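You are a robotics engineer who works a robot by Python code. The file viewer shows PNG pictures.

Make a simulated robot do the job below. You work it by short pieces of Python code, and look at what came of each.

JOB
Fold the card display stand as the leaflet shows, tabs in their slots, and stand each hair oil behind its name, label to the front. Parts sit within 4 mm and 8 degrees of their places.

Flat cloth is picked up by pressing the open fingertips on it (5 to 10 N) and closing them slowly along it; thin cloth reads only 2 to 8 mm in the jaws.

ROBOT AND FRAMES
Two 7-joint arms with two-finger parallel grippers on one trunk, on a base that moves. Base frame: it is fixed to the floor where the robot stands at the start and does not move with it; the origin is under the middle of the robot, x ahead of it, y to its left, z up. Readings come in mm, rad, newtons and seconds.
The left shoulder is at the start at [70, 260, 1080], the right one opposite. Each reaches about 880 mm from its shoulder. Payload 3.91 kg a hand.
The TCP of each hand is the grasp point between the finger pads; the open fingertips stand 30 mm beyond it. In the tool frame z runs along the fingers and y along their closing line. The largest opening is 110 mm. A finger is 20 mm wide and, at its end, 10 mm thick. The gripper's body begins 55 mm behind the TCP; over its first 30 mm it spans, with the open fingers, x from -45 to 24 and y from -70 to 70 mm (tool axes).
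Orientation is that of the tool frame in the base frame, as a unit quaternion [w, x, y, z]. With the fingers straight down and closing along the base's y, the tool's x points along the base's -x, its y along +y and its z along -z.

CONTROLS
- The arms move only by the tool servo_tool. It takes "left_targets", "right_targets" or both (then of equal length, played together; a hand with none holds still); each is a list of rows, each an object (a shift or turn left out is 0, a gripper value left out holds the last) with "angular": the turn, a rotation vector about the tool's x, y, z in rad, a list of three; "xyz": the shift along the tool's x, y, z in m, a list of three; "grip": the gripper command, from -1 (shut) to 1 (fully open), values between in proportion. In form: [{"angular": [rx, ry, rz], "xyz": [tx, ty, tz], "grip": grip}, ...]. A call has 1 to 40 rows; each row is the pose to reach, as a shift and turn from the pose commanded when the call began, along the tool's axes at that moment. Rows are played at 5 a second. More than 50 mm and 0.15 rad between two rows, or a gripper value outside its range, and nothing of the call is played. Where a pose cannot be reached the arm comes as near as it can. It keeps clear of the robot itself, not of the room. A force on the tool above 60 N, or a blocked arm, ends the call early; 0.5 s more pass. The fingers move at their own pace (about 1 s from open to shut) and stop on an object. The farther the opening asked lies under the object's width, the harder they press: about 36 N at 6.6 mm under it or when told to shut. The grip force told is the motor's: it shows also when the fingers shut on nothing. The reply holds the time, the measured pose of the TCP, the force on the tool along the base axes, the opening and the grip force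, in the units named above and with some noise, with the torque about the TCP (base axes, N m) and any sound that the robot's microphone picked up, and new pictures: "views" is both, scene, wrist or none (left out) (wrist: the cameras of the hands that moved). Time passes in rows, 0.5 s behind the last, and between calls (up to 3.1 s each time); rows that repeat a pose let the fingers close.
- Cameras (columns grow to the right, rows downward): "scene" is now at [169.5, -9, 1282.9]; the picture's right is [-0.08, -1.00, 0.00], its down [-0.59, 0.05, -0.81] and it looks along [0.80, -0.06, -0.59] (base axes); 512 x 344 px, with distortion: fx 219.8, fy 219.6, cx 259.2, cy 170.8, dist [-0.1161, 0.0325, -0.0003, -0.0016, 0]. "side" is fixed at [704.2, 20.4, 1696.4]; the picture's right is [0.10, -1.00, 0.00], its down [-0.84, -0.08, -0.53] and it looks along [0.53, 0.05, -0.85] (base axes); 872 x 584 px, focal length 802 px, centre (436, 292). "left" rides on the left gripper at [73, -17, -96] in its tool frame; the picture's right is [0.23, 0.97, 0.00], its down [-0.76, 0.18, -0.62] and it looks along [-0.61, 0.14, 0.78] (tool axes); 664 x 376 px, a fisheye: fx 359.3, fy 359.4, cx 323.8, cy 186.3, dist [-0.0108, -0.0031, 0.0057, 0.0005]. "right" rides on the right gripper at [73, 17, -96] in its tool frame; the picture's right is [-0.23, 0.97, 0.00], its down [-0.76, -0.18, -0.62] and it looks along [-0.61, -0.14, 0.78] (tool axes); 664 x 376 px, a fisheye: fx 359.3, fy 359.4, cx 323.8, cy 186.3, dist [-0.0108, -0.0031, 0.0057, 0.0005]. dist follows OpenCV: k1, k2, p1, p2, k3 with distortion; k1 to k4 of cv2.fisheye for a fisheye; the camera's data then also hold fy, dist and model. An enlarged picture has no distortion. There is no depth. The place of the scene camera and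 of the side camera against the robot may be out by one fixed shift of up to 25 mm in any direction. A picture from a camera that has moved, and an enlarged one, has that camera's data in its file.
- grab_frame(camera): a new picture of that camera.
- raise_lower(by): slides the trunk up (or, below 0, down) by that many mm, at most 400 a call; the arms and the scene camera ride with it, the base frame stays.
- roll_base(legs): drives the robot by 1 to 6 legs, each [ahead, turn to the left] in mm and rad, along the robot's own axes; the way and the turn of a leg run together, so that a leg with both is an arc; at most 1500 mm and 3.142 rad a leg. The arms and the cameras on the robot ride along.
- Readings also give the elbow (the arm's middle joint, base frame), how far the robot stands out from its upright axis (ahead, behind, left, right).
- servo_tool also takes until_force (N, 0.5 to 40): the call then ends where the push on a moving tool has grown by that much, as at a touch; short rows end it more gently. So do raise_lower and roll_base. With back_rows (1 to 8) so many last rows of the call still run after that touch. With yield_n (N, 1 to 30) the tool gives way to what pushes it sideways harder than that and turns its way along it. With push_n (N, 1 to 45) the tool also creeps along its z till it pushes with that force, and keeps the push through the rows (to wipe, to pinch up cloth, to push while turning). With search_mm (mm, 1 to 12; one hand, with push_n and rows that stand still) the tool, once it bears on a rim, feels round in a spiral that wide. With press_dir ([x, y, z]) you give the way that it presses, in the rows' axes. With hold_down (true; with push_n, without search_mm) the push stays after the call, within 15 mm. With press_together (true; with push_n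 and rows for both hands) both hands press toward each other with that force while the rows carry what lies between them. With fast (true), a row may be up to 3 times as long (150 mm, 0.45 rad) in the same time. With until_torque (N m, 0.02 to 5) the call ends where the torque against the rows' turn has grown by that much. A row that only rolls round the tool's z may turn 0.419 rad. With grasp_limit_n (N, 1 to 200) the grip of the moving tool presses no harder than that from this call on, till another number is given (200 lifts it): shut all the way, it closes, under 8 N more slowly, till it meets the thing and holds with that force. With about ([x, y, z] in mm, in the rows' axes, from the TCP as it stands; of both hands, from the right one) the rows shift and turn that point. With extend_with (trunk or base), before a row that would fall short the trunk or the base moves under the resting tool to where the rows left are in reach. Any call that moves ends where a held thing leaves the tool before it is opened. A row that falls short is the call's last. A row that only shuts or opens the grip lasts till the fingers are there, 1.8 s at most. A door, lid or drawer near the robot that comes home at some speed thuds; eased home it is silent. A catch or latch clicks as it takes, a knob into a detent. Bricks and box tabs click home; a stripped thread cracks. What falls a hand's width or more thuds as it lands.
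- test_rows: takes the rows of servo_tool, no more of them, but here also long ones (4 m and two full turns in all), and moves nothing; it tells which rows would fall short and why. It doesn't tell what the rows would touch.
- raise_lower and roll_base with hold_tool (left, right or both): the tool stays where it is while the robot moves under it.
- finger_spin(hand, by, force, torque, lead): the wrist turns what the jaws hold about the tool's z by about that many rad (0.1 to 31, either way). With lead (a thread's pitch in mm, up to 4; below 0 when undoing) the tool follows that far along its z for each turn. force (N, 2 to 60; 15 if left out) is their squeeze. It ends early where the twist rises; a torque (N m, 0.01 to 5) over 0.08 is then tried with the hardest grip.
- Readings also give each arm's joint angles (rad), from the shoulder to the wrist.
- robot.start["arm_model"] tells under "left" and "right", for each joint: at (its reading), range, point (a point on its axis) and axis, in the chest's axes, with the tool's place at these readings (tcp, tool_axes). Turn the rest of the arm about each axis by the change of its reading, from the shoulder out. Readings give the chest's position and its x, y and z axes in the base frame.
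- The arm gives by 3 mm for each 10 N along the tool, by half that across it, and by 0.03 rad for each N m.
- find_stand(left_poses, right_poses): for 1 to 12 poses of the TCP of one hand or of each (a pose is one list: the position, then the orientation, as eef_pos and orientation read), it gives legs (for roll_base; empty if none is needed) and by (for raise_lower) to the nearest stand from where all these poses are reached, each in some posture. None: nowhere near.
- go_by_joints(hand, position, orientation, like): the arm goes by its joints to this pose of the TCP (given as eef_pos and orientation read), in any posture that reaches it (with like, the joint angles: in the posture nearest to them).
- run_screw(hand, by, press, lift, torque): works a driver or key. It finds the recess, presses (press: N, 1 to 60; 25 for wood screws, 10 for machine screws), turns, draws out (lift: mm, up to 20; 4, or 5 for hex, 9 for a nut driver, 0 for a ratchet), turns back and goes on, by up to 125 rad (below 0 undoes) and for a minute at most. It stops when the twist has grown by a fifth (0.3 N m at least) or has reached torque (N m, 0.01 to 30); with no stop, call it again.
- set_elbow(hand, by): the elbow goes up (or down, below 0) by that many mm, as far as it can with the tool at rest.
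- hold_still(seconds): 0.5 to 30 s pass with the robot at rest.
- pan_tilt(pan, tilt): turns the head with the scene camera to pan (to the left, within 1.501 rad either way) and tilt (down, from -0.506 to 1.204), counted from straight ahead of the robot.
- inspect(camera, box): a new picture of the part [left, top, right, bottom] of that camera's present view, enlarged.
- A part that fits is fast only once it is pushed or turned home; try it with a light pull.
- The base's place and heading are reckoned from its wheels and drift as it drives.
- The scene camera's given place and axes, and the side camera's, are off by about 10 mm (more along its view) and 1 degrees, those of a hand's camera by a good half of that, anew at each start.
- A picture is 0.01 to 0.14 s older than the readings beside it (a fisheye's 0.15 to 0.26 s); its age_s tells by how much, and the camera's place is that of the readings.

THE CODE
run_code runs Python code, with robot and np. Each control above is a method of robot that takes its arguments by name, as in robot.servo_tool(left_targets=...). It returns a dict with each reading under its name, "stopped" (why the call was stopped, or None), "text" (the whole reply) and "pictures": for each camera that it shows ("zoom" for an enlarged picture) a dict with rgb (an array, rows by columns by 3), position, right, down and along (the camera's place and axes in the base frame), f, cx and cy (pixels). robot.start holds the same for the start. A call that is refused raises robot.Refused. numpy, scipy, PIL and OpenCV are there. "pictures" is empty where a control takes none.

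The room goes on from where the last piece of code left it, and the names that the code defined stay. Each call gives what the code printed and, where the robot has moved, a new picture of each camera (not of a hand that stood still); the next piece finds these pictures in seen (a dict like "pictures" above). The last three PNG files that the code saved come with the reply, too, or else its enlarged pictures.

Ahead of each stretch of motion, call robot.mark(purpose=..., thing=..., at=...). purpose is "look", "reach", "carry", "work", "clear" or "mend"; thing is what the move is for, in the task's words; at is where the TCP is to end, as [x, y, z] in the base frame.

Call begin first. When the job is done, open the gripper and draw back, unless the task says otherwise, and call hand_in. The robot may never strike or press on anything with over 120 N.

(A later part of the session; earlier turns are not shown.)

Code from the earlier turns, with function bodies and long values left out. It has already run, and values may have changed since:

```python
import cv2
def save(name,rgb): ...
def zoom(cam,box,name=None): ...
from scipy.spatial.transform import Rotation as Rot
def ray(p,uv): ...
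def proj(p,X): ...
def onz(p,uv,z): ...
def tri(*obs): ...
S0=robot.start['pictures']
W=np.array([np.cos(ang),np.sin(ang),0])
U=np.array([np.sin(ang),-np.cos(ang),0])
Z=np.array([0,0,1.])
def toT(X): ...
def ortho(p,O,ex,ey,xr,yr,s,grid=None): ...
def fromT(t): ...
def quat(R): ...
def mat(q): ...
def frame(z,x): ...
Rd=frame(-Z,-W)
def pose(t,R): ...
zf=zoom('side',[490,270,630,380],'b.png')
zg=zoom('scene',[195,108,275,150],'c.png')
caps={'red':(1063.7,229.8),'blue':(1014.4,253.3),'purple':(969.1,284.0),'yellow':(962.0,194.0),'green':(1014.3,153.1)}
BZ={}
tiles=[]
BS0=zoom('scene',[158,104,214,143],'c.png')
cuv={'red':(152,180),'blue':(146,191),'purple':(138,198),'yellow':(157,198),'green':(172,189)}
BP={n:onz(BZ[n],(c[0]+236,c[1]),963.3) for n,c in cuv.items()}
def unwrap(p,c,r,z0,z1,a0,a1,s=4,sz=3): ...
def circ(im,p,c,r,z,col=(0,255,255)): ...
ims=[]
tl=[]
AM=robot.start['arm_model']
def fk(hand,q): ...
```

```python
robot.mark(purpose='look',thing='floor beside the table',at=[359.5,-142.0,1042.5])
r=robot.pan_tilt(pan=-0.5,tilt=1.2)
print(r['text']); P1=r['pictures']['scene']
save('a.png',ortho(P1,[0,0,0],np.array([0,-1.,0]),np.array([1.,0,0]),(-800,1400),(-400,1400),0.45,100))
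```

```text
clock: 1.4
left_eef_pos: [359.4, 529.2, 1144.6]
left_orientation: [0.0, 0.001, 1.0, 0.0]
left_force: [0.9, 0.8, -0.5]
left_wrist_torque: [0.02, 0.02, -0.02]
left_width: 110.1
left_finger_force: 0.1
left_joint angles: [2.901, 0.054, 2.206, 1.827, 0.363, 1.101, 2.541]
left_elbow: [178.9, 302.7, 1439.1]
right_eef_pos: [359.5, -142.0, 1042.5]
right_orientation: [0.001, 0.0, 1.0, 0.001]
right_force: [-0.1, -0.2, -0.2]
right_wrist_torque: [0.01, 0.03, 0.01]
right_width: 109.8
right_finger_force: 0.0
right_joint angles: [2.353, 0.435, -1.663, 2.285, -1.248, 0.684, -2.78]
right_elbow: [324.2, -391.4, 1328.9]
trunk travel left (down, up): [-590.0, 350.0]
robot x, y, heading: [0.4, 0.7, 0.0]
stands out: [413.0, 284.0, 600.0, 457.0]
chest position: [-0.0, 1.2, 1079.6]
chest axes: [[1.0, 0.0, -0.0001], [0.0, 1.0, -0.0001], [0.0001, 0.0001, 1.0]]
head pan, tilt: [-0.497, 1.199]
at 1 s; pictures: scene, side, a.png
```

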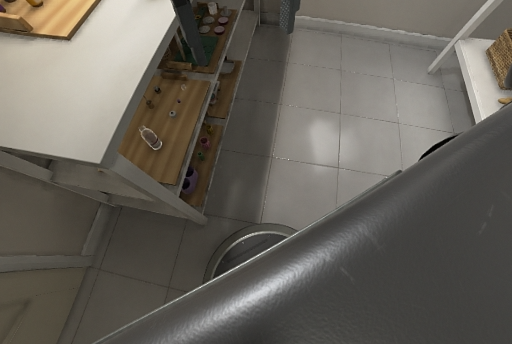

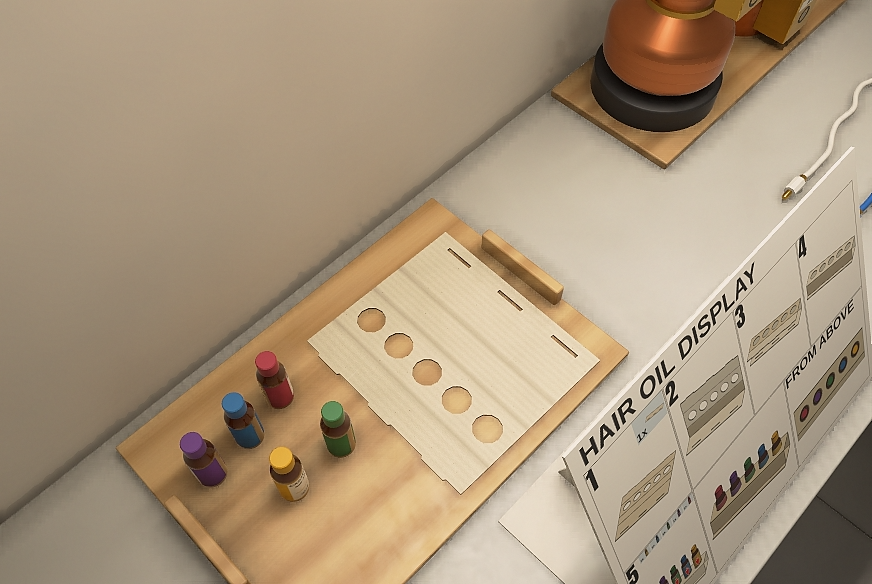

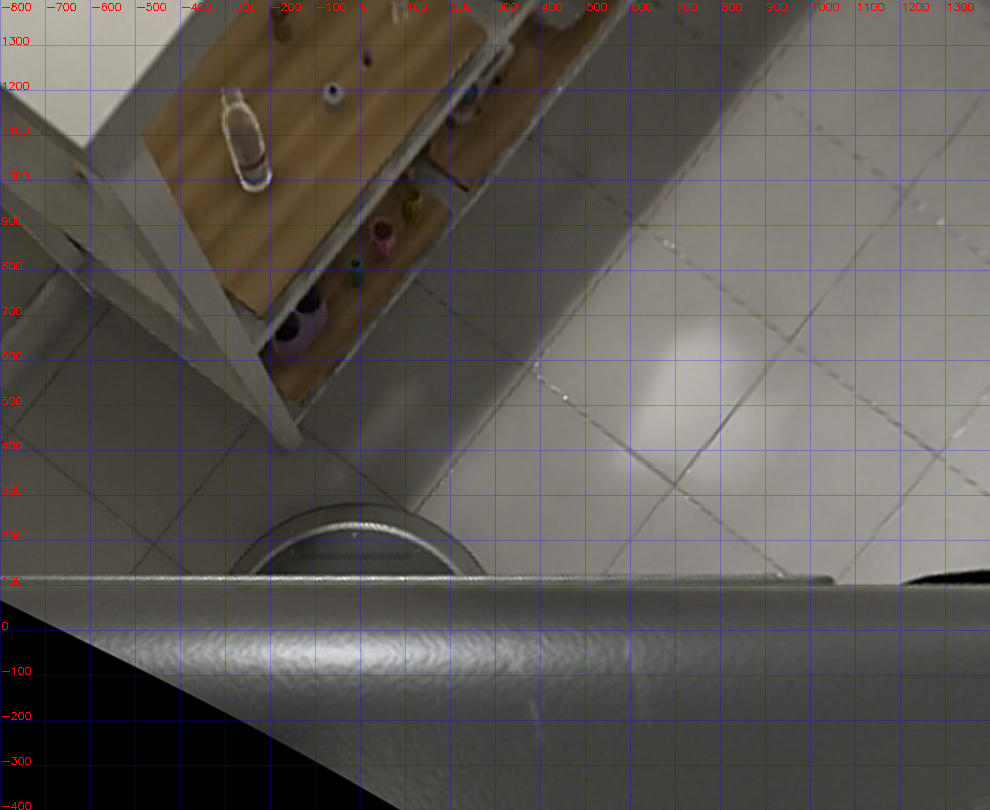

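```python
print('gusset',toT(onz(zg,(431,198),866)),toT(onz(S0['side'],(559,474),866)))
print('leg',toT(onz(P1,(203,223),0)),'top',toT(onz(P1,(101,164),864.6)),toT(onz(P1,(177,17),864.6)))
for a,b in [((420,122),(395,31)),((457,88),(406,27))]: print('handle',[toT(tri((zf,a),(zg,b))[0])])
print(toT(onz(zf,(410,188),872)),toT(onz(zf,(441,163),872)))
def ik(hand,p,R,q0,it=60,up=0.0):
    q=np.array(q0,float); rg=np.array(AM[hand]['range'])
    for k in range(it):
        t,Rt,P,A=fk(hand,q)
        e=np.r_[(p-t)/300,cv2.Rodrigues(R@Rt.T)[0].ravel()]
        if np.linalg.norm(e)<3e-4: break
        J=np.vstack([np.cross(A,t-P).T/300,A.T])
        dq=J.T@np.linalg.solve(J@J.T+1e-3*np.eye(6),e)
        lim=((q+dq<rg[:,0]+.03)|(q+dq>rg[:,1]-.03))
        if lim.any():
            J[:,lim]=0; dq=J.T@np.linalg.solve(J@J.T+1e-3*np.eye(6),e)
        dq*=min(1,0.4/(np.abs(dq).max()+1e-9))
        q=np.clip(q+dq,rg[:,0]+.02,rg[:,1]-.02)
    return q,np.linalg.norm(e)
LP=np.array([[u,407+(567-407)*s,865+(1136-865)*s] for u in np.arange(730,1166,15) for s in np.linspace(0,1,20)]+[[u,598-70*s,866+215*s] for u in (815,1075) for s in np.linspace(0,1,12)])
def chestT(c,delta,h):
    d=np.radians(delta); x=np.array([np.sin(d),np.cos(d),0]); y=np.array([-np.cos(d),np.sin(d),0])
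    return np.array([c[0],c[1],h]),np.stack([x,y,[0,0,1]],1)
def armclear(hand,q,C):
    t,Rt,P,A=fk(hand,q); P=P@C[1].T+C[0]; t=C[1]@t+C[0]; Rt=C[1]@Rt
    S=np.vstack([np.linspace(P[i],P[j],10) for i,j in [(1,3),(3,4),(4,5),(5,6)]])
    d=np.linalg.norm(S[:,None]-LP[None],axis=2).min()
    dc=np.linalg.norm(t+Rt@np.array([80,0,-105])-LP,axis=1).min()
    return d,dc,P
def RT(a,cam=-1,b=0):
    # table-frame tool orientation: fingers point a deg toward +u, b deg toward +w
    a=np.radians(a);b=np.radians(b)
    return frame([np.sin(a)*np.cos(b),np.sin(b),-np.cos(a)*np.cos(b)],[0,cam,0])
rng=np.random.default_rng(0)
def survey(hand,tip,R,C,n=14):
    p=np.array(tip)-30*R[:,2]; out=[]
    for k in range(n):
        q0=np.array(AM[hand]['at'])+(rng.normal(0,0.5,7) if k else 0)
        q,e=ik(hand,C[1].T@(p-C[0]),C[1].T@R,q0)
        if e<2e-3:
            d,dc,P=armclear(hand,q,C); out.append((d,dc,q,P[3],k))
    if not out: return 'none'
    b=max(out,key=lambda o:o[0])
    return 'best %.0f first %.0f cam %.0f q %s el %s'%(b[0],out[0][0],b[1],np.round(b[2],2),np.round(b[3]))
for h in (1200,1300):
  C=chestT((830,100),0,h); print('h',h)
  for w in (705,777):
    for a in (0,-20,-45,-60): print(' R',w,a,survey('right',(940,w,880),RT(a),C))
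    print(' L scoop',w,survey('left',(750,w,875),RT(5),C))
    print(' L top',w,survey('left',(900,w,900),RT(0),C))
    print(' L side',w,survey('left',(870,w,950),RT(60),C))
```

```text
gusset [820.314 591.518 866.   ] [817.147 594.697 866.   ]
leg [205.01  387.871   0.   ] top [195.604 373.582 864.6  ] [631.771 385.807 864.6  ]
handle [array([965.403, 733.293, 907.08 ])]
handle [array([978.753, 733.395, 906.264])]
[968.475 736.627 872.   ] [978.524 736.203 872.   ]
h 1200
 R 705 0 none
 R 705 -20 none
 R 705 -45 none
 R 705 -60 none
 L scoop 705 none
 L top 705 none
 L side 705 none
 R 777 0 none
 R 777 -20 none
 R 777 -45 none
 R 777 -60 best 34 first 30 cam 121 q [ 1.48  0.35 -2.48  0.83  0.62  0.92 -2.98] el [1201.  528. 1142.]
 L scoop 777 none
 L top 777 none
 L side 777 none
h 1300
 R 705 0 none
 R 705 -20 none
 R 705 -45 none
 R 705 -60 none
 L scoop 705 none
 L top 705 none
 L side 705 none
 R 777 0 none
 R 777 -20 none
 R 777 -45 none
 R 777 -60 none
 L scoop 777 none
 L top 777 none
 L side 777 none
at 1 s; pictures: none, as the robot has not moved
```

```python
import time
def sols(hand,tip,R,C,n=14):
    p=np.array(tip)-30*R[:,2]; out=[]; s=1 if hand=='left' else -1
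    for k in range(n):
        q0=np.array([rng.uniform(1.3,2.4),rng.uniform(-.2,.6),s*rng.uniform(0.8,2.5),rng.uniform(.5,1.6),s*rng.uniform(0,1.3),rng.uniform(-.5,1),rng.uniform(-3,3)])
        q,e=ik(hand,C[1].T@(p-C[0]),C[1].T@R,q0,it=40)
        if e<2e-3:
            d,dc,P=armclear(hand,q,C); out.append((d,dc,q,P[3],k))
    return out
def survey(*a,**k):
    out=sols(*a,**k)
    if not out: return 'none'
    b=max(out,key=lambda o:o[0])
    return 'n %d best %.0f worst %.0f cam %.0f q %s el %s'%(len(out),b[0],min(o[0] for o in out),b[1],np.round(b[2],2),np.round(b[3]))
t0=time.time()
for h in (1250,):
  C=chestT((830,105),0,h); print('h',h)
  for cam in (-1,1):
   for w in (705,777):
    for a in (0,-20,-45,-60): print(cam,' R',w,a,survey('right',(940,w,880),RT(a,cam),C))
    print(cam,' L scoop',w,survey('left',(750,w,875),RT(5,cam),C))
    print(cam,' L top',w,survey('left',(900,w,900),RT(0,cam),C))
    print(cam,' L side',w,survey('left',(870,w,950),RT(60,cam),C))
print(time.time()-t0)
```

```text
h 1250
-1  R 705 0 n 6 best 103 worst 84 cam 112 q [ 1.69  0.08 -2.18  1.25 -1.03  0.3   2.78] el [1096.  553. 1279.]
-1  R 705 -20 n 9 best 81 worst 34 cam 113 q [ 1.59  0.35 -1.98  1.36 -0.87  0.28  2.65] el [1193.  540. 1246.]
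-1  R 705 -45 n 10 best 46 worst 42 cam 72 q [ 1.08  0.49 -1.08  1.19 -1.21  0.19  2.11] el [1244.  488. 1101.]
-1  R 705 -60 n 8 best 67 worst 55 cam 55 q [ 1.14  0.58 -1.44  1.19 -0.75  0.6   2.22] el [1273.  479. 1115.]
-1  L scoop 705 none
-1  L top 705 none
-1  L side 705 n 1 best 163 worst 163 cam 96 q [ 1.07  0.31 -1.03  1.23 -1.03  0.21  2.28] el [ 481.  507. 1088.]
-1  R 777 0 n 9 best 90 worst 2 cam 173 q [ 1.6  -0.12 -2.35  0.66 -1.05  0.61  2.51] el [1022.  548. 1240.]
-1  R 777 -20 n 7 best 96 worst 51 cam 164 q [ 1.63  0.15 -2.28  0.95 -0.67  0.63  2.65] el [1122.  553. 1253.]
-1  R 777 -45 n 10 best 38 worst 17 cam 134 q [ 1.44  0.35 -1.99  0.9  -0.52  0.77  2.48] el [1193.  535. 1191.]
-1  R 777 -60 n 14 best 24 worst 7 cam 121 q [ 1.29  0.37 -1.81  0.74 -0.48  0.97  2.37] el [1198.  523. 1143.]
-1  L scoop 777 n 5 best 103 worst 19 cam 158 q [ 1.43 -0.2   2.43  0.12  1.24  0.76 -1.7 ] el [ 625.  543. 1175.]
-1  L top 777 none
-1  L side 777 n 1 best 118 worst 118 cam 154 q [ 1.38 -0.18  1.72  0.05  1.25 -0.87 -1.43] el [ 607.  545. 1175.]
1  R 705 0 n 13 best 104 worst 84 cam 249 q [ 1.75  0.05 -2.32  1.28 -0.89  0.37 -0.27] el [1085.  552. 1297.]
1  R 705 -20 n 13 best 95 worst 39 cam 239 q [ 1.79  0.23 -2.46  1.42 -0.4   0.41 -0.21] el [1157.  544. 1306.]
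1  R 705 -45 n 14 best 48 worst 41 cam 215 q [ 1.65  0.42 -2.49  1.38  0.08  0.54 -0.24] el [1228.  529. 1255.]
1  R 705 -60 n 14 best 67 worst 49 cam 204 q [ 1.19  0.6  -1.57  1.22 -0.61  0.64 -0.83] el [1277.  482. 1128.]
1  L scoop 705 none
1  L top 705 none
1  L side 705 n 1 best 165 worst 165 cam 233 q [ 1.02  0.26 -0.89  1.2  -1.15  0.14 -0.94] el [ 494.  502. 1074.]
1  R 777 0 n 14 best 91 worst 54 cam 314 q [ 1.6  -0.12 -2.35  0.67 -1.04  0.62 -0.62] el [1022.  548. 1241.]
1  R 777 -20 n 14 best 100 worst 50 cam 303 q [ 1.66  0.14 -2.37  0.98 -0.56  0.65 -0.4 ] el [1120.  553. 1261.]
1  R 777 -45 n 13 best 49 worst 17 cam 283 q [ 1.54  0.31 -2.43  0.96  0.07  0.81 -0.2 ] el [1185.  541. 1217.]
1  R 777 -60 n 14 best 31 worst 7 cam 272 q [ 1.33  0.38 -2.03  0.81 -0.11  0.98 -0.47] el [1206.  523. 1152.]
1  L scoop 777 n 13 best 103 worst 18 cam 301 q [ 1.43 -0.2   2.43  0.12  1.24  0.75  1.44] el [ 625.  543. 1175.]
1  L top 777 none
1  L side 777 none
1.7584571838378906
at 1 s; pictures: none, as the robot has not moved
```

```python
def sols(hand,tip,R,C,n=14):
    p=np.array(tip)-30*R[:,2]; out=[]
    for k in range(n):
        q0=np.array([rng.uniform(0.9,2.2),rng.uniform(-.2,.6),-rng.uniform(1.0,2.5),rng.uniform(.5,1.6),-rng.uniform(0,1.3),rng.uniform(-.5,1),rng.uniform(-3,3)])
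        q,e=ik(hand,C[1].T@(p-C[0]),C[1].T@R,q0,it=40)
        if e<2e-3:
            d,dc,P=armclear(hand,q,C); out.append((d,dc,q,P[3],k))
    return out
for uc in (830,930):
 for h in (1300,1380):
  C=chestT((uc,105),0,h); print('h',h,uc)
  for cam in (-1,):
   for w in (705,777):
    for a in (0,-20,-40): print(cam,' R',w,a,survey('right',(940,w,880),RT(a,cam),C))
    print(cam,' L scoop',w,survey('left',(750,w,875),RT(5,cam),C))
    print(cam,' L top',w,survey('left',(900,w,900),RT(0,cam),C))
    print(cam,' L side',w,survey('left',(870,w,950),RT(60,cam),C))
```

```text
h 1300 830
-1  R 705 0 n 9 best 106 worst 80 cam 112 q [ 1.55  0.08 -2.09  1.13 -1.08  0.19  2.68] el [1094.  554. 1277.]
-1  R 705 -20 n 7 best 97 worst 23 cam 113 q [ 1.63  0.25 -2.32  1.32 -0.52  0.35  2.8 ] el [1163.  547. 1299.]
-1  R 705 -40 n 11 best 51 worst 21 cam 79 q [ 1.43  0.46 -2.07  1.27 -0.43  0.47  2.57] el [1235.  520. 1237.]
-1  L scoop 705 n 8 best 120 worst 112 cam 104 q [ 1.32  0.11 -1.54  0.97 -1.36 -0.14  2.41] el [ 560.  543. 1208.]
-1  L top 705 none
-1  L side 705 n 6 best 165 worst 150 cam 96 q [ 0.95  0.21 -0.83  1.06 -1.17  0.11  2.02] el [ 512.  492. 1099.]
-1  R 777 0 n 5 best 81 worst 75 cam 173 q [ 1.44 -0.21 -2.4   0.38 -1.06  0.67  2.4 ] el [ 992.  535. 1231.]
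-1  R 777 -20 n 5 best 90 worst 77 cam 164 q [ 1.45  0.11 -2.02  0.7  -0.91  0.53  2.34] el [1103.  549. 1239.]
-1  R 777 -40 n 8 best 59 worst 47 cam 139 q [ 1.39  0.26 -2.06  0.78 -0.51  0.76  2.47] el [1163.  538. 1217.]
-1  L scoop 777 n 8 best 92 worst 71 cam 158 q [ 1.46 -0.19 -2.4   0.48 -0.93  0.68  2.52] el [ 661.  538. 1237.]
-1  L top 777 none
-1  L side 777 n 13 best 154 worst 94 cam 154 q [ 1.4   0.08 -2.44  0.73  0.5   0.76 -2.96] el [ 558.  544. 1213.]
h 1380 830
-1  R 705 0 n 6 best 111 worst 67 cam 112 q [ 1.45 -0.02 -2.33  0.97 -0.85  0.29  2.72] el [1060.  547. 1313.]
-1  R 705 -20 n 9 best 98 worst 41 cam 113 q [ 1.37  0.24 -2.12  1.08 -0.66  0.29  2.55] el [1155.  538. 1291.]
-1  R 705 -40 n 6 best 55 worst 24 cam 79 q [ 1.24  0.38 -2.    1.02 -0.45  0.51  2.42] el [1205.  513. 1251.]
-1  L scoop 705 n 7 best 116 worst 111 cam 104 q [ 1.24  0.03 -1.7   0.76 -1.17 -0.07  2.3 ] el [ 590.  532. 1252.]
-1  L top 705 none
-1  L side 705 n 7 best 149 worst 141 cam 96 q [ 0.93  0.15 -0.96  0.77 -1.06  0.25  1.82] el [ 538.  489. 1170.]
-1  R 777 0 none
-1  R 777 -20 n 7 best 83 worst 79 cam 164 q [ 1.26 -0.06 -2.31  0.3  -0.69  0.79  2.41] el [1043.  527. 1245.]
-1  R 777 -40 n 5 best 43 worst 40 cam 139 q [ 1.16  0.05 -2.24  0.25 -0.29  1.03  2.54] el [1086.  515. 1211.]
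-1  L scoop 777 none
-1  L top 777 none
-1  L side 777 n 7 best 94 worst 94 cam 154 q [ 1.13 -0.09 -2.01  0.18 -0.1   1.09  2.69] el [ 632.  508. 1208.]
h 1300 930
-1  R 705 0 n 7 best 94 worst 9 cam 112 q [ 1.52 -0.2  -2.14  0.85 -1.1   0.32  2.71] el [1091.  540. 1264.]
-1  R 705 -20 n 5 best 85 worst 32 cam 113 q [ 1.45  0.11 -1.92  1.12 -0.88  0.22  2.65] el [1201.  550. 1245.]
-1  R 705 -40 n 9 best 59 worst 48 cam 79 q [ 1.38  0.28 -1.96  1.21 -0.5   0.37  2.63] el [1269.  537. 1219.]
-1  L scoop 705 n 8 best 114 worst 111 cam 104 q [ 1.39  0.34 -1.71  1.17 -1.26 -0.02  2.4 ] el [ 574.  536. 1231.]
-1  L top 705 n 5 best 113 worst 92 cam 102 q [ 1.57 -0.12 -2.12  0.98 -1.1   0.3   2.74] el [ 742.  547. 1285.]
-1  L side 705 n 8 best 147 worst 139 cam 96 q [ 0.97  0.43 -0.92  1.13 -1.16  0.3   2.03] el [ 535.  479. 1117.]
-1  R 777 0 none
-1  R 777 -20 n 5 best 89 worst 66 cam 164 q [ 1.5  -0.12 -2.43  0.67 -0.51  0.72  2.84] el [1124.  545. 1250.]
-1  R 777 -40 n 7 best 61 worst 42 cam 139 q [ 1.42  0.07 -2.32  0.76 -0.16  0.74  2.88] el [1195.  546. 1223.]
-1  L scoop 777 n 3 best 114 worst 92 cam 158 q [ 1.54  0.07 -2.36  0.78 -0.85  0.56  2.5 ] el [ 664.  553. 1267.]
-1  L top 777 none
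-1  L side 777 n 13 best 137 worst 65 cam 154 q [ 1.38  0.34 -2.05  0.89 -0.07  0.88  2.76] el [ 570.  531. 1216.]
h 1380 930
-1  R 705 0 n 9 best 87 worst 81 cam 112 q [ 1.29 -0.32 -2.2   0.42 -1.08  0.35  2.49] el [1046.  507. 1265.]
-1  R 705 -20 n 12 best 95 worst 45 cam 113 q [ 1.38  0.   -2.22  0.95 -0.6   0.34  2.73] el [1166.  543. 1290.]
-1  R 705 -40 n 11 best 59 worst 21 cam 79 q [ 1.28  0.18 -2.14  0.98 -0.29  0.47  2.65] el [1231.  531. 1254.]
-1  L scoop 705 n 8 best 115 worst 110 cam 104 q [ 1.39  0.23 -2.11  1.05 -0.91  0.17  2.49] el [ 609.  540. 1297.]
-1  L top 705 n 9 best 115 worst 110 cam 102 q [ 1.38 -0.19 -2.13  0.71 -1.07  0.26  2.59] el [ 767.  532. 1294.]
-1  L side 705 n 10 best 132 worst 129 cam 96 q [ 0.98  0.38 -1.18  0.92 -0.97  0.48  1.93] el [ 556.  482. 1188.]
-1  R 777 0 none
-1  R 777 -20 none
-1  R 777 -40 none
-1  L scoop 777 n 8 best 89 worst 81 cam 158 q [ 1.29 -0.07 -2.5   0.33 -0.78  0.74  2.43] el [ 716.  529. 1252.]
-1  L top 777 none
-1  L side 777 n 9 best 103 worst 79 cam 154 q [ 1.18  0.18 -1.97  0.49 -0.17  1.05  2.57] el [ 630.  520. 1227.]
at 1 s; pictures: none, as the robot has not moved
```

```python
def RU(a,side,b=0):
    # closing along w, camera on the side*u side
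    a=np.radians(a);b=np.radians(b)
    return frame([np.sin(a)*np.cos(b),np.sin(b),-np.cos(a)*np.cos(b)],side*np.array([np.cos(a),0,np.sin(a)]))
for uc,de,h in [(890,0,1280),(930,0,1280),(930,-6,1280)]:
    C=chestT((uc,100),de,h); print(uc,de,h)
    for tip,a in [((940,700,880),-15),((940,700,880),-25),((915,700,885),-25),((930,700,920),-20),((1020,700,1000),-20)]: print(' R',tip,a,survey('right',tip,RU(a,1),C,n=20))
    for tip,a in [((710,700,875),0),((790,700,990),40),((880,705,945),65),((890,705,905),20),((890,705,905),0)]: print(' L',tip,a,survey('left',tip,RU(a,-1),C,n=20))
```

```text
890 0 1280
 R (940, 700, 880) -15 n 17 best 97 worst 36 cam 137 q [ 1.68  0.07 -2.35  1.28 -0.58  0.38  1.37] el [1155.  549. 1300.]
 R (940, 700, 880) -25 n 15 best 87 worst 10 cam 129 q [ 1.67  0.17 -2.38  1.33 -0.36  0.39  1.37] el [1192.  547. 1293.]
 R (915, 700, 885) -25 n 16 best 90 worst 17 cam 134 q [ 1.69  0.09 -2.44  1.31 -0.3   0.4   1.46] el [1166.  549. 1302.]
 R (930, 700, 920) -20 n 20 best 116 worst 60 cam 147 q [ 1.75  0.12 -2.32  1.35 -0.52  0.4   1.4 ] el [1175.  546. 1325.]
 R (1020, 700, 1000) -20 n 18 best 134 worst 134 cam 138 q [ 1.78  0.41 -2.    1.46 -0.92  0.39  1.15] el [1276.  523. 1343.]
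 L (710, 700, 875) 0 n 14 best 124 worst 113 cam 205 q [ 1.37  0.29 -1.57  1.13 -1.44 -0.15  0.83] el [ 550.  534. 1206.]
 L (790, 700, 990) 40 n 14 best 142 worst 142 cam 185 q [ 1.75  0.5  -2.17  1.5  -0.4   0.5   1.24] el [ 471.  512. 1323.]
 L (880, 705, 945) 65 n 18 best 157 worst 147 cam 152 q [ 0.98  0.35 -0.94  1.11 -1.08  0.33  0.5 ] el [ 522.  482. 1093.]
 L (890, 705, 905) 20 n 17 best 107 worst 80 cam 152 q [ 1.68  0.04 -2.26  1.23 -0.58  0.4   1.38] el [ 639.  549. 1301.]
 L (890, 705, 905) 0 n 19 best 108 worst 11 cam 156 q [ 1.63 -0.22 -2.19  0.9  -1.08  0.42  1.21] el [ 736.  535. 1283.]
930 0 1280
 R (940, 700, 880) -15 n 16 best 94 worst 36 cam 137 q [ 1.66 -0.02 -2.33  1.2  -0.59  0.4   1.41] el [1161.  548. 1294.]
 R (940, 700, 880) -25 n 16 best 85 worst 17 cam 129 q [ 1.64  0.09 -2.33  1.27 -0.41  0.38  1.4 ] el [1203.  549. 1285.]
 R (915, 700, 885) -25 n 16 best 83 worst 31 cam 134 q [ 1.55  0.09 -2.09  1.2  -0.66  0.32  1.25] el [1198.  549. 1258.]
 R (930, 700, 920) -20 n 15 best 115 worst 67 cam 147 q [ 1.72  0.04 -2.28  1.28 -0.56  0.4   1.43] el [1183.  548. 1317.]
 R (1020, 700, 1000) -20 n 18 best 134 worst 134 cam 138 q [ 1.78  0.33 -2.    1.44 -0.91  0.38  1.21] el [1285.  532. 1343.]
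 L (710, 700, 875) 0 n 17 best 120 worst 110 cam 205 q [ 1.38  0.38 -1.58  1.17 -1.42 -0.13  0.78] el [ 559.  526. 1210.]
 L (790, 700, 990) 40 n 14 best 142 worst 142 cam 185 q [ 1.51  0.63 -1.68  1.44 -0.89  0.44  0.93] el [ 473.  494. 1259.]
 L (880, 705, 945) 65 n 17 best 149 worst 141 cam 152 q [ 0.95  0.39 -0.83  1.08 -1.2   0.33  0.4 ] el [ 546.  474. 1090.]
 L (890, 705, 905) 20 n 18 best 109 worst 73 cam 152 q [ 1.68  0.14 -2.24  1.29 -0.61  0.38  1.32] el [ 643.  548. 1302.]
 L (890, 705, 905) 0 n 17 best 115 worst 91 cam 156 q [ 1.68 -0.12 -2.26  1.07 -0.98  0.41  1.28] el [ 737.  543. 1302.]
930 -6 1280
 R (940, 700, 880) -15 n 15 best 106 worst 30 cam 137 q [ 1.67  0.15 -2.28  1.35 -0.64  0.29  1.42] el [1176.  576. 1298.]
 R (940, 700, 880) -25 n 17 best 95 worst 34 cam 129 q [ 1.59  0.3  -2.16  1.39 -0.57  0.25  1.31] el [1228.  573. 1271.]
 R (915, 700, 885) -25 n 17 best 100 worst 18 cam 134 q [ 1.68  0.18 -2.37  1.39 -0.37  0.3   1.48] el [1188.  576. 1300.]
 R (930, 700, 920) -20 n 15 best 124 worst 65 cam 147 q [ 1.67  0.25 -2.1   1.41 -0.73  0.26  1.36] el [1209.  575. 1301.]
 R (1020, 700, 1000) -20 n 15 best 134 worst 134 cam 138 q [ 1.6   0.53 -1.63  1.52 -1.21  0.18  1.14] el [1308.  554. 1289.]
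 L (710, 700, 875) 0 n 18 best 108 worst 98 cam 205 q [ 1.43  0.19 -1.72  0.99 -1.35 -0.02  0.71] el [ 585.  509. 1223.]
 L (790, 700, 990) 40 n 19 best 142 worst 142 cam 185 q [ 1.69  0.42 -2.08  1.35 -0.51  0.61  1.11] el [ 498.  483. 1308.]
 L (880, 705, 945) 65 n 20 best 136 worst 131 cam 152 q [ 1.09  0.26 -1.1   0.91 -1.1   0.49  0.4 ] el [ 557.  470. 1122.]
 L (890, 705, 905) 20 n 18 best 98 worst 54 cam 152 q [ 1.66 -0.03 -2.26  1.13 -0.6   0.48  1.28] el [ 660.  522. 1293.]
 L (890, 705, 905) 0 n 17 best 100 worst 88 cam 156 q [ 1.61 -0.3  -2.22  0.79 -1.09  0.48  1.08] el [ 760.  510. 1274.]
at 1 s; pictures: none, as the robot has not moved
```

```python
def show(r,keys=('clock','eef_pos','orientation','_force','width','joint','elbow','robot x','chest position','torque')):
    print('stopped:',r['stopped'])
    for k,v in r.items():
        if any(s in k for s in keys): print(' ',k,v)
RL0=frame([0,0,-1],[0,1,0]); RR0=frame([0,0,-1],[0,-1,0])
qL,e1=ik('left',np.array([430,200,-60.]),RL0,[2.2,0.3,-2.0,1.9,-0.9,0.7,1.2])
qR,e2=ik('right',np.array([430,-170,-60.]),RR0,[2.2,0.3,-2.0,1.9,-0.9,0.7,1.2])
print(qL,e1,fk('left',qL)[2][3],qR,e2,fk('right',qR)[2][3])
robot.mark(purpose='reach',thing='card display stand',at=[430,200,1240])
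r=robot.raise_lower(by=220); show(r,('chest position','eef_pos'))
try:
    r=robot.go_by_joints(hand='left',position=[430,200,1240],orientation=quat(RL0),like=[float(x) for x in qL]); print(r['text'])
except robot.Refused as e: print('refused',e)
```

```text
[ 2.43   0.487 -2.049  2.122 -1.144  0.616  1.585] 2.543893295591678e-05 [307.391 412.999 253.829] [ 2.411  0.419 -2.015  2.099 -1.12   0.621  1.65 ] 2.5190757749776504e-05 [ 317.945 -388.436  257.188]
stopped: None
  left_eef_pos [361.0, 531.0, 1366.1]
  right_eef_pos [360.1, -141.7, 1261.7]
  chest position [-0.1, 0.1, 1300.1]
refused it found no way there; nothing moved
at 5 s; pictures: scene, right, left, side
```

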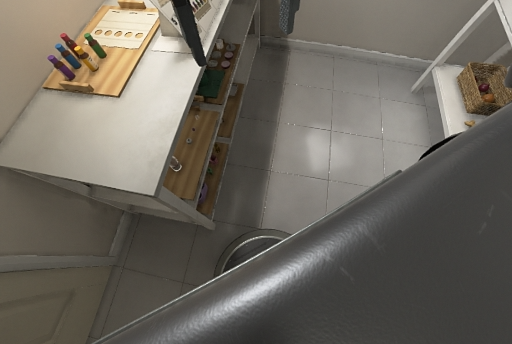

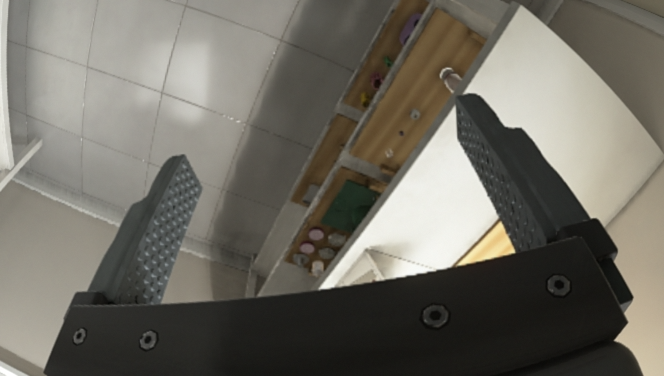

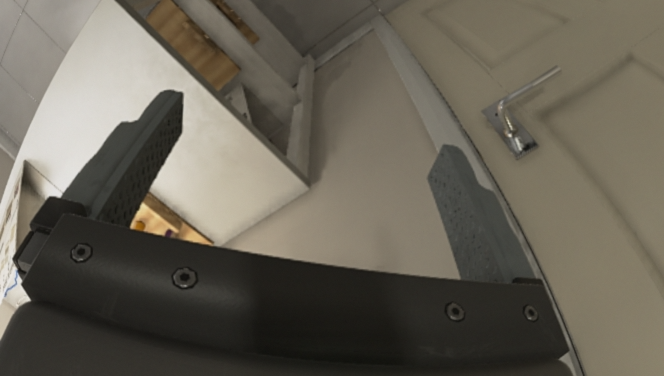

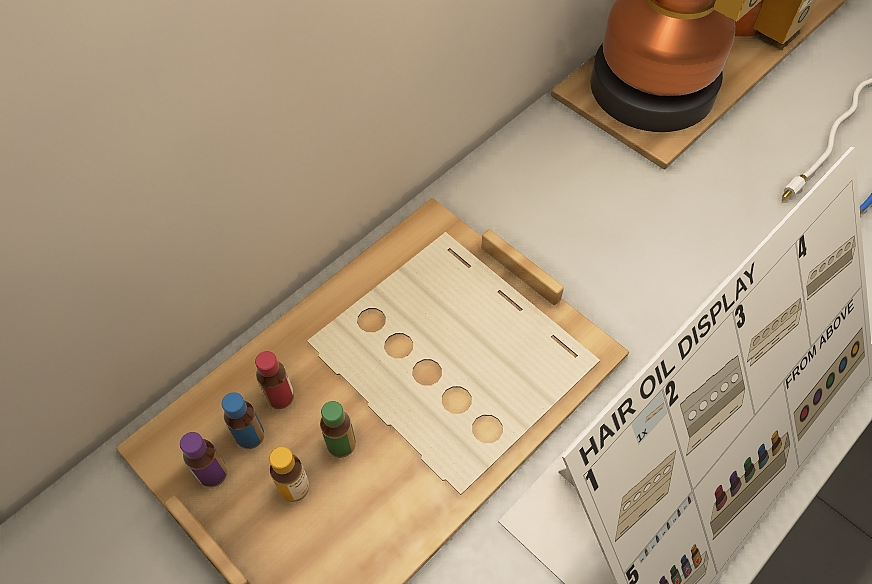

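```python
q0=np.array(r['left_joint angles']); print(q0)
def legcost(hand,qa,qb):
    T=np.array([fk(hand,qa+(qb-qa)*s)[0] for s in np.linspace(0,1,13)])
    a,b=T[0],T[-1]; s=np.clip((T-a)@(b-a)/max((b-a)@(b-a),1e-6),0,1)
    dev=np.linalg.norm(T-(a+s[:,None]*(b-a)),axis=1).max()
    sink=min(a[2],b[2])-T[:,2].min()
    return dev,sink,np.linalg.norm(np.diff(T,axis=0),axis=1).sum(),T
print(legcost('left',q0,qL))
from scipy.optimize import minimize, least_squares
rg=np.array(AM['left']['range'])
def cost(qm):
    a=legcost('left',q0,qm);b=legcost('left',qm,qL)
    T=np.vstack([a[3],b[3]])
    return a[2]+b[2]+20*(max(0,a[0]-150)+max(0,b[0]-150)+max(0,a[1]-25)+max(0,b[1]-25))+5*max(0,-250-T[:,2].min())+5*max(0,150-T[:,1].min())+200*max(0,abs(qm[2])-0.8)+500*max(0,0.1-qm[1])
best=None
for qi in ([0.8,0.3,0,1.6,0,-0.8,2.0],[1.4,0.2,0,0.8,0,-1.2,2.0],[2.2,0.3,0,1.5,0,-1.2,2.0]):
    o=minimize(cost,qi,method='Powell',bounds=[(a+.15,b-.15) for a,b in rg],options=dict(maxfev=1200))
    a=legcost('left',q0,o.x);b=legcost('left',o.x,qL)
    print(o.fun,o.x,a[:3],b[:3],fk('left',o.x)[0],fk('left',o.x)[2][3])
```

```text
[2.901 0.054 2.208 1.827 0.361 1.1   2.539]
(np.float64(667.7645522044866), np.float64(0.0), np.float64(1922.07486001672), array([[ 359.644,  529.493,   65.668],
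       [ 236.811,  621.097,   63.228],
       [  87.929,  654.84 ,   80.51 ],
       [ -57.886,  623.133,  118.657],
       [-170.452,  531.067,  172.506],
       [-225.436,  395.963,  230.82 ],
       [-210.351,  244.112,  278.481],
       [-127.985,  105.377,  300.267],
       [   3.797,    6.872,  285.243],
       [ 156.034,  -32.785,  230.498],
       [ 295.547,   -7.288,  143.011],
       [ 392.991,   76.38 ,   38.899],
       [ 429.994,  200.003,  -60.001]]))
6414.644640689923 [-0.487  0.75   1.107  1.605  0.003 -0.8    1.91 ] (np.float64(150.00245584139387), np.float64(0.0), np.float64(831.4146776379861)) (np.float64(309.9326189696726), np.float64(24.999998699584836), np.float64(1549.2987915578196)) [ 213.215  935.084 -185.076] [ -38.731  538.272 -234.363]
9374.450394420024 [ 0.898  1.622 -0.     0.844 -0.01  -1.199  1.942] (np.float64(155.72803603953147), np.float64(86.63917483302367), np.float64(1093.4374115034746)) (np.float64(416.25031980424967), np.float64(0.0), np.float64(1504.8064572717321)) [ 149.412 1044.608  161.667] [ 74.145 638.027  36.38 ]
1691.2624665869037 [-0.154  0.815  0.997  1.492 -1.316  1.857 -2.852] (np.float64(150.0000000005253), np.float64(18.764818335249572), np.float64(576.5925867146916)) (np.float64(135.47835427938085), np.float64(6.653204300987241), np.float64(749.3733879226738)) [238.399 592.188 -32.9  ] [  49.705  553.378 -240.18 ]
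at 5 s; pictures: none, as the robot has not moved
```

```python
def costN(x,det=False):
    Q=[q0]+list(x.reshape(-1,7))+[qL]; c=0
    for qa,qb in zip(Q[:-1],Q[1:]):
        a=legcost('left',qa,qb); T=a[3]
        c+=a[2]+60*np.linalg.norm(qb-qa)+0.3*(max(0,a[0]-150)**2+max(0,a[1]-25)**2+max(0,-280-T[:,2].min())**2+max(0,150-T[:,1].min())**2)+5000*max(0,0.05-qb[1])**2
        if det: print('  ',qb,np.round(a[:3]),T[-1],fk('left',qb)[2][3],fk('left',qb)[1][:,2])
    return c
res=[]
t0=time.time()
for qi in ([0.8,0.3,0,1.6,0,-0.8,2.0],[0.6,0.1,1.0,1.5,-0.5,0.5,2.0],[1.0,0.1,1.0,0.8,0,0,2.0],[0.,0.7,0.9,1.5,-1,1.2,2.0],[1.4,0.1,1.5,1.2,0,0.5,2.2, 0.6,0.6,-0.2,1.5,-0.7,0,1.9]):
    o=minimize(costN,qi,method='L-BFGS-B',bounds=[(a+.2,b-.2) for a,b in rg]*(len(qi)//7),options=dict(maxfun=1500))
    print(o.fun); costN(o.x,True); res.append(o)
print(time.time()-t0)
```

```text
4280.856702027127
   [ 1.736  2.366 -1.095  2.313 -1.266  1.807  1.79 ] [ 223.   72. 1140.] [ 69.688 408.35   20.714] [-179.883  544.774  -26.995] [-0.014 -0.991 -0.131]
   [ 2.43   0.487 -2.049  2.122 -1.144  0.616  1.585] [ 50.   0. 440.] [429.994 200.003 -60.001] [307.391 412.999 253.829] [ 0.  0. -1.]
2731.923634965275
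   [-0.624  0.865  1.069  2.313 -1.266  1.807  2.036] [177.  30. 718.] [129.29  387.491 -51.35 ] [ -49.287  565.721 -191.068] [-0.411 -0.843  0.348]
   [ 2.43   0.487 -2.049  2.122 -1.144  0.616  1.585] [153.  33. 534.] [429.994 200.003 -60.001] [307.391 412.999 253.829] [ 0.  0. -1.]
2731.9236348662453
   [-0.624  0.865  1.069  2.313 -1.266  1.807  2.036] [177.  30. 718.] [129.289 387.491 -51.35 ] [ -49.288  565.721 -191.067] [-0.411 -0.843  0.348]
   [ 2.43   0.487 -2.049  2.122 -1.144  0.616  1.585] [153.  33. 534.] [429.994 200.003 -60.001] [307.391 412.999 253.829] [ 0.  0. -1.]
2489.3526420641197
   [-0.322  1.222  0.937  0.596 -1.266  1.807  2.018] [157.  25. 649.] [270.727 797.457 -28.028] [  53.79   624.241 -106.2  ] [ 0.547 -0.312  0.777]
   [ 2.43   0.487 -2.049  2.122 -1.144  0.616  1.585] [159.  18. 930.] [429.994 200.003 -60.001] [307.391 412.999 253.829] [ 0.  0. -1.]
1339.8255967259338
   [ 2.491  0.023  1.503  2.197 -0.361  1.807  2.332] [ 77.  28. 330.] [110.535 415.275  90.034] [296.833 299.765 301.906] [-0.283 -0.755 -0.592]
   [ 1.434  1.044 -0.218  2.313 -1.266  1.807  1.958] [ 75.   0. 237.] [179.439 320.922  82.006] [268.378 583.759   3.379] [-0.739 -0.391 -0.548]
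   [ 2.43   0.487 -2.049  2.122 -1.144  0.616  1.585] [ 95.   0. 387.] [429.994 200.003 -60.001] [307.391 412.999 253.829] [ 0.  0. -1.]
12.577409744262695
at 5 s; pictures: none, as the robot has not moved
```

```python
def costN(x,det=False):
    Q=[q0]+list(x.reshape(-1,7))+[qL]; c=0
    for qa,qb in zip(Q[:-1],Q[1:]):
        a=legcost('left',qa,qb); T=a[3]
        c+=a[2]+60*np.linalg.norm(qb-qa)+0.3*(max(0,a[0]-150)**2+max(0,a[1]-25)**2+max(0,-280-T[:,2].min())**2+max(0,150-T[:,1].min())**2+max(0,330-T[:,0].min())**2+max(0,T[:,1].max()-600)**2)+5000*max(0,0.05-qb[1])**2
        if det: print('  ',qb,np.round(a[:3]),T[-1],fk('left',qb)[2][3],fk('left',qb)[1][:,2])
    return c
res=[]
for qi in ([1.4,0.1,1.5,1.2,0,0.5,2.2, 0.6,0.6,-0.2,1.5,-0.7,0,1.9],[2.2,0.05,1.5,1.6,-0.3,1.3,2.3,1.4,0.7,-0.2,1.6,-1.1,1.2,1.9],[1.8,0.2,2,0.5,0,1.0,2.3,1.8,0.2,-0.3,0.5,-1,0,1.9],[1.8,0.1,0.5,0.6,-0.8,1.0,2.0],[1.5,0.2,0.5,1.5,-0.8,1.5,2.0]):
    o=minimize(costN,qi,method='L-BFGS-B',bounds=[(a+.25,b-.25) for a,b in rg]*(len(qi)//7),options=dict(maxfun=1500))
    print(o.fun); costN(o.x,True); res.append(o)
```

```text
1516.0967118290432
   [ 1.432 -0.005  1.194  1.203  1.216  1.757  2.306] [ 75.   5. 175.] [401.101 568.229  34.327] [446.382 287.11  -40.961] [-0.893  0.213  0.397]
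   [ 0.533  1.218 -0.279  1.647 -1.216  1.757  1.92 ] [150.   0. 462.] [368.887 413.405 -26.498] [ 166.091  612.269 -104.22 ] [-0.343 -0.844  0.412]
   [ 2.43   0.487 -2.049  2.122 -1.144  0.616  1.585] [ 68.  16. 351.] [429.994 200.003 -60.001] [307.391 412.999 253.829] [ 0.  0. -1.]
1516.2434993495044
   [ 1.428 -0.004  1.194  1.204  1.216  1.757  2.277] [ 75.   4. 175.] [400.888 568.438  33.01 ] [446.185 287.396 -42.546] [-0.892  0.212  0.4  ]
   [ 0.532  1.221 -0.27   1.642 -1.216  1.757  1.843] [151.   0. 459.] [369.565 415.827 -24.309] [ 165.351  612.784 -103.157] [-0.338 -0.847  0.411]
   [ 2.43   0.487 -2.049  2.122 -1.144  0.616  1.585] [ 67.  16. 353.] [429.994 200.003 -60.001] [307.391 412.999 253.829] [ 0.  0. -1.]
2263.088892454915
   [ 1.707 -0.018  1.925  0.291  0.099  1.757  2.292] [121.   0. 436.] [677.689 490.677 -11.113] [446.711 282.346  41.003] [-0.4    0.848 -0.349]
   [ 2.019  0.685 -1.247  0.285 -1.216  1.757  1.887] [153.   0. 712.] [592.911 428.462 297.861] [346.531 476.74  143.98 ] [ 0.034 -0.85   0.525]
   [ 2.43   0.487 -2.049  2.122 -1.144  0.616  1.585] [154.   0. 581.] [429.994 200.003 -60.001] [307.391 412.999 253.829] [ 0.  0. -1.]
11345.994951139688
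   [ 0.041  0.341  0.906  1.007 -1.216  1.757  2.128] [172.   0. 597.] [ 311.737  603.073 -270.017] [ 103.449  409.753 -347.217] [0.113 0.16  0.981]
   [ 2.43   0.487 -2.049  2.122 -1.144  0.616  1.585] [ 194.    0. 1032.] [429.994 200.003 -60.001] [307.391 412.999 253.829] [ 0.  0. -1.]
11353.57361388954
   [ 0.041  0.342  0.905  1.007 -1.216  1.757  1.29 ] [172.   0. 597.] [ 311.681  603.24  -270.069] [ 103.398  409.917 -347.151] [0.114 0.16  0.981]
   [ 2.43   0.487 -2.049  2.122 -1.144  0.616  1.585] [ 194.    0. 1032.] [429.994 200.003 -60.001] [307.391 412.999 253.829] [ 0.  0. -1.]
at 5 s; pictures: none, as the robot has not moved
```

```python
bd=[(a+.25,b-.25) for a,b in rg]; bd[4]=(-1.1,1.1); bd[5]=(-1.3,1.3)
o=minimize(costN,np.clip(res[0].x,[b[0] for b in bd]*2,[b[1] for b in bd]*2),method='L-BFGS-B',bounds=bd*2,options=dict(maxfun=2500))
print(o.fun); costN(o.x,True)
robot.mark(purpose='reach',thing='card display stand',at=[430,200,1240])
ch=np.array(r['chest position'])
for qm in list(o.x.reshape(-1,7))+[qL]:
    t,Rm,_,_=fk('left',qm)
    try:
        r=robot.go_by_joints(hand='left',position=[float(v) for v in t+ch],orientation=quat(Rm),like=[float(x) for x in qm]); show(r,('clock','left_joint','left_eef','chest position'))
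    except robot.Refused as e:
        print('refused',e); break
else:
    try:
        robot.mark(purpose='reach',thing='card display stand',at=[430,-170,1240])
        r=robot.go_by_joints(hand='right',position=[430,-170,1240],orientation=quat(RR0),like=[float(x) for x in qR]); print(r['text'])
    except robot.Refused as e: print('refused',e)
```

```text
2006.4772784463712
   [ 1.382 -0.151  0.941  1.424  1.1    1.3    2.276] [ 94.  12. 214.] [403.664 557.871  46.425] [444.467 227.733 -52.881] [-0.863  0.489  0.126]
   [ 0.216  1.359 -0.071  1.757 -1.1    1.3    1.93 ] [152.   0. 613.] [ 378.787  403.151 -104.644] [117.609 629.577 -73.183] [-0.069 -0.997 -0.04 ]
   [ 2.43   0.487 -2.049  2.122 -1.144  0.616  1.585] [ 72.  10. 340.] [429.994 200.003 -60.001] [307.391 412.999 253.829] [ 0.  0. -1.]
refused it found no way there; nothing moved
at 5 s; pictures: scene, side
```

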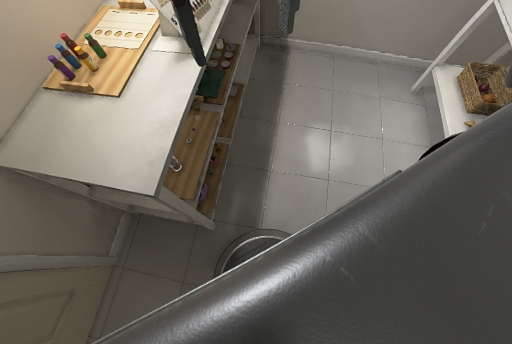

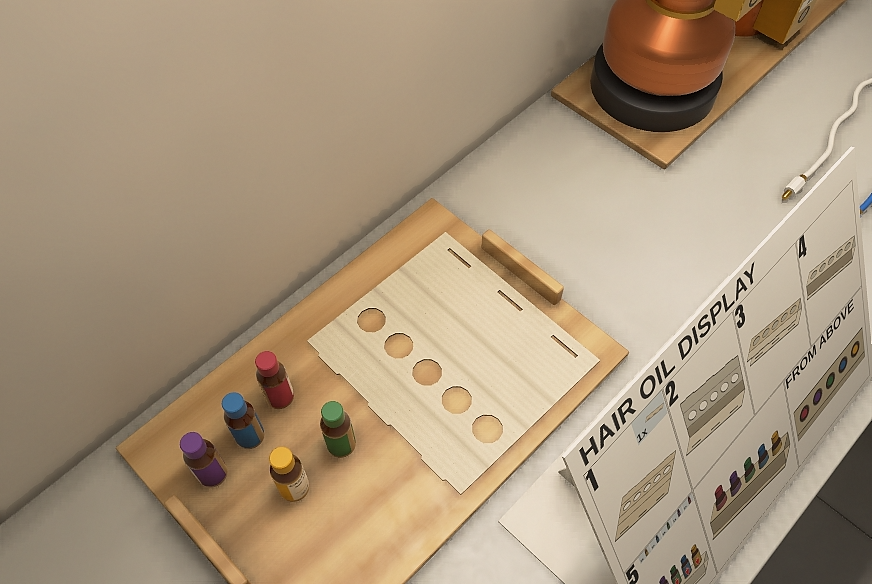

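```python
def rel_rows(p0,R0,poses):
    rows=[]
    for ps in poses:
        p,R=ps[0],ps[1]
        row={'xyz':[float(v) for v in R0.T@(np.array(p)-p0)/1000],'angular':[float(v) for v in Rot.from_matrix(R0.T@R).as_rotvec()]}
        if len(ps)>2 and ps[2] is not None: row['grip']=float(np.clip(ps[2]/55-1,-1,1))
        rows.append(row)
    return rows
pL=np.array(r['left_eef_pos']);RL=mat(r['left_orientation'])
for tgt in ([[430,200,1240]],[[600,300,1100],[600,180,905]],[[600,300,1100],[600,0,935]]):
    print(robot.test_rows(left_targets=rel_rows(pL,RL,[(t,RL0) for t in tgt]))['text'])
```

```text
left hand would fall short: row 1 (row 1: the arm would meet the robot's body; short by 115.0 mm and 0.506 rad; another posture of the arm reaches the last pose; with extend_with the robot looks for a place from which the rows are in reach)
left hand would fall short: row 2 (row 2: joint 2, 3 at its end (1 is at the shoulder); short by 12.0 mm and 0.0 rad; another posture of the arm reaches the last pose; with extend_with the robot looks for a place from which the rows are in reach)
left hand would fall short: row 2 (row 2: the arm would meet the robot's body; short by 252.0 mm and 0.0 rad; another posture of the arm reaches the last pose; with extend_with the robot looks for a place from which the rows are in reach)
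at 5 s; pictures: scene, side
```

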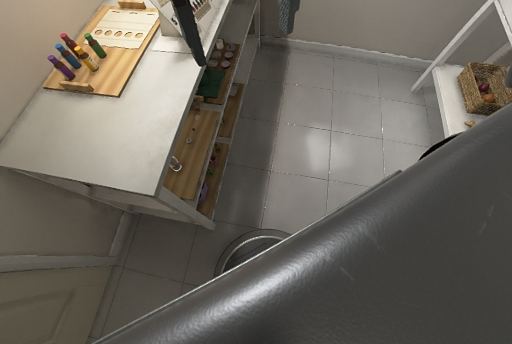

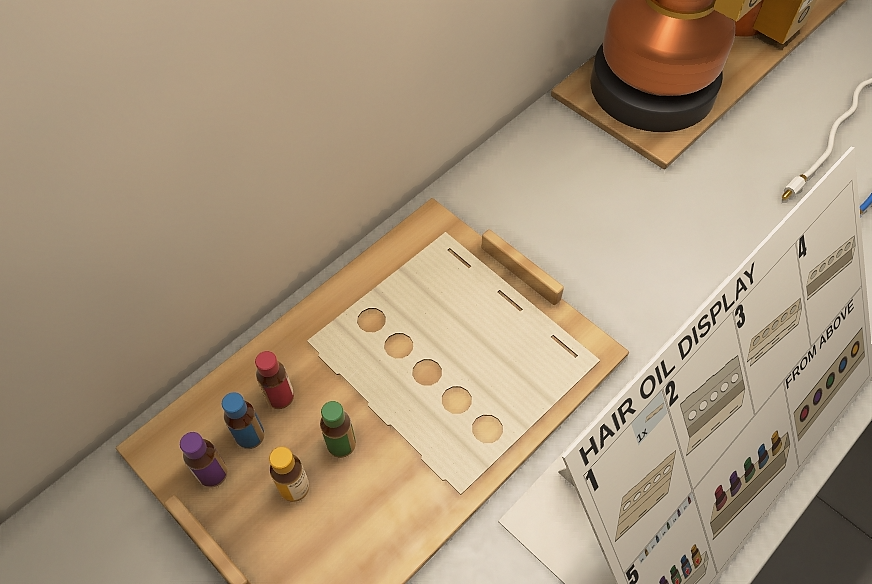

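```python
def costN(x,det=False):
    Q=[q0]+list(x.reshape(-1,7))+[qL]; c=0
    for qa,qb in zip(Q[:-1],Q[1:]):
        a=legcost('left',qa,qb); T=a[3]
        c+=a[2]+60*np.linalg.norm(qb-qa)+0.3*(max(0,a[0]-110)**2+max(0,a[1]-15)**2+max(0,-230-T[:,2].min())**2+max(0,180-T[:,1].min())**2+max(0,355-T[:,0].min())**2+max(0,(T@W).max()-780)**2)
        if det: print('  ',qb,np.round(a[:3]),T[-1],fk('left',qb)[2][3],fk('left',qb)[1][:,2])
    return c
bd=[(a+.25,b-.25) for a,b in rg]; bd[4]=(-0.8,0.8); bd[5]=(-1.1,1.1); bd[1]=(0.15,1.2)
res=[]
for qi in ([1.5,0.15,1.0,1.2,0,1.0,2.2, 0.6,0.7,-0.2,1.5,-0.7,0.8,1.9],[1.9,0.15,1.4,1.4,0,1.1,2.3,1.2,0.15,0.4,1.4,0,1.1,2.1,1.0,0.8,-0.6,1.6,-0.8,1.0,1.9]):
    o=minimize(costN,qi,method='L-BFGS-B',bounds=bd*(len(qi)//7),options=dict(maxfun=2500))
    print(o.fun); costN(o.x,True); res.append(o)
```

```text
4913.684694675483
   [1.787 0.15  1.184 1.163 0.193 1.1   1.704] [105.  11. 361.] [371.205 741.382 208.748] [428.707 344.969  90.714] [-0.772  0.634  0.043]
   [ 0.172  1.2    0.028  1.209 -0.8    1.1    2.043] [124.   0. 606.] [ 510.692  568.008 -160.262] [ 123.77   613.132 -128.837] [ 0.615 -0.784  0.081]
   [ 2.43   0.487 -2.049  2.122 -1.144  0.616  1.585] [106.   0. 614.] [429.994 200.003 -60.001] [307.391 412.999 253.829] [ 0.  0. -1.]
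2046.04800982788
   [2.502 0.15  1.222 0.583 0.8   1.1   2.341] [ 86.   0. 455.] [382.937 701.266 429.426] [282.049 345.358 303.222] [-0.227  0.929 -0.292]
   [ 1.14   0.356  0.023  1.376 -0.591  1.1    2.074] [ 65.   0. 578.] [538.939 293.247 247.715] [ 404.858  392.786 -119.703] [-0.377 -0.505  0.776]
   [ 1.792  1.2   -1.459  1.893 -0.8    1.1    1.874] [111.   0. 383.] [433.498 270.073  -1.596] [230.874 601.659  39.896] [-0.215 -0.901 -0.378]
   [ 2.43   0.487 -2.049  2.122 -1.144  0.616  1.585] [ 26.   2. 139.] [429.994 200.003 -60.001] [307.391 412.999 253.829] [ 0.  0. -1.]
at 5 s; pictures: none, as the robot has not moved
```

```python
robot.mark(purpose='reach',thing='card display stand',at=[430,200,1240])
for qm in list(res[0].x.reshape(-1,7))+[qL]:
    t,Rm,_,_=fk('left',qm)
    try:
        r=robot.go_by_joints(hand='left',position=[float(v) for v in t+ch],orientation=quat(Rm),like=[float(x) for x in qm]); show(r,('clock','left_joint','left_eef','chest position'))
    except robot.Refused as e:
        print('refused',e); break
else:
    try:
        robot.mark(purpose='reach',thing='card display stand',at=[430,-170,1240])
        r=robot.go_by_joints(hand='right',position=[430,-170,1240],orientation=quat(RR0),like=[float(x) for x in qR]); print(r['text'])
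    except robot.Refused as e: print('refused',e)
```

```text
refused it found no way there; nothing moved
at 5 s; pictures: scene, side
```

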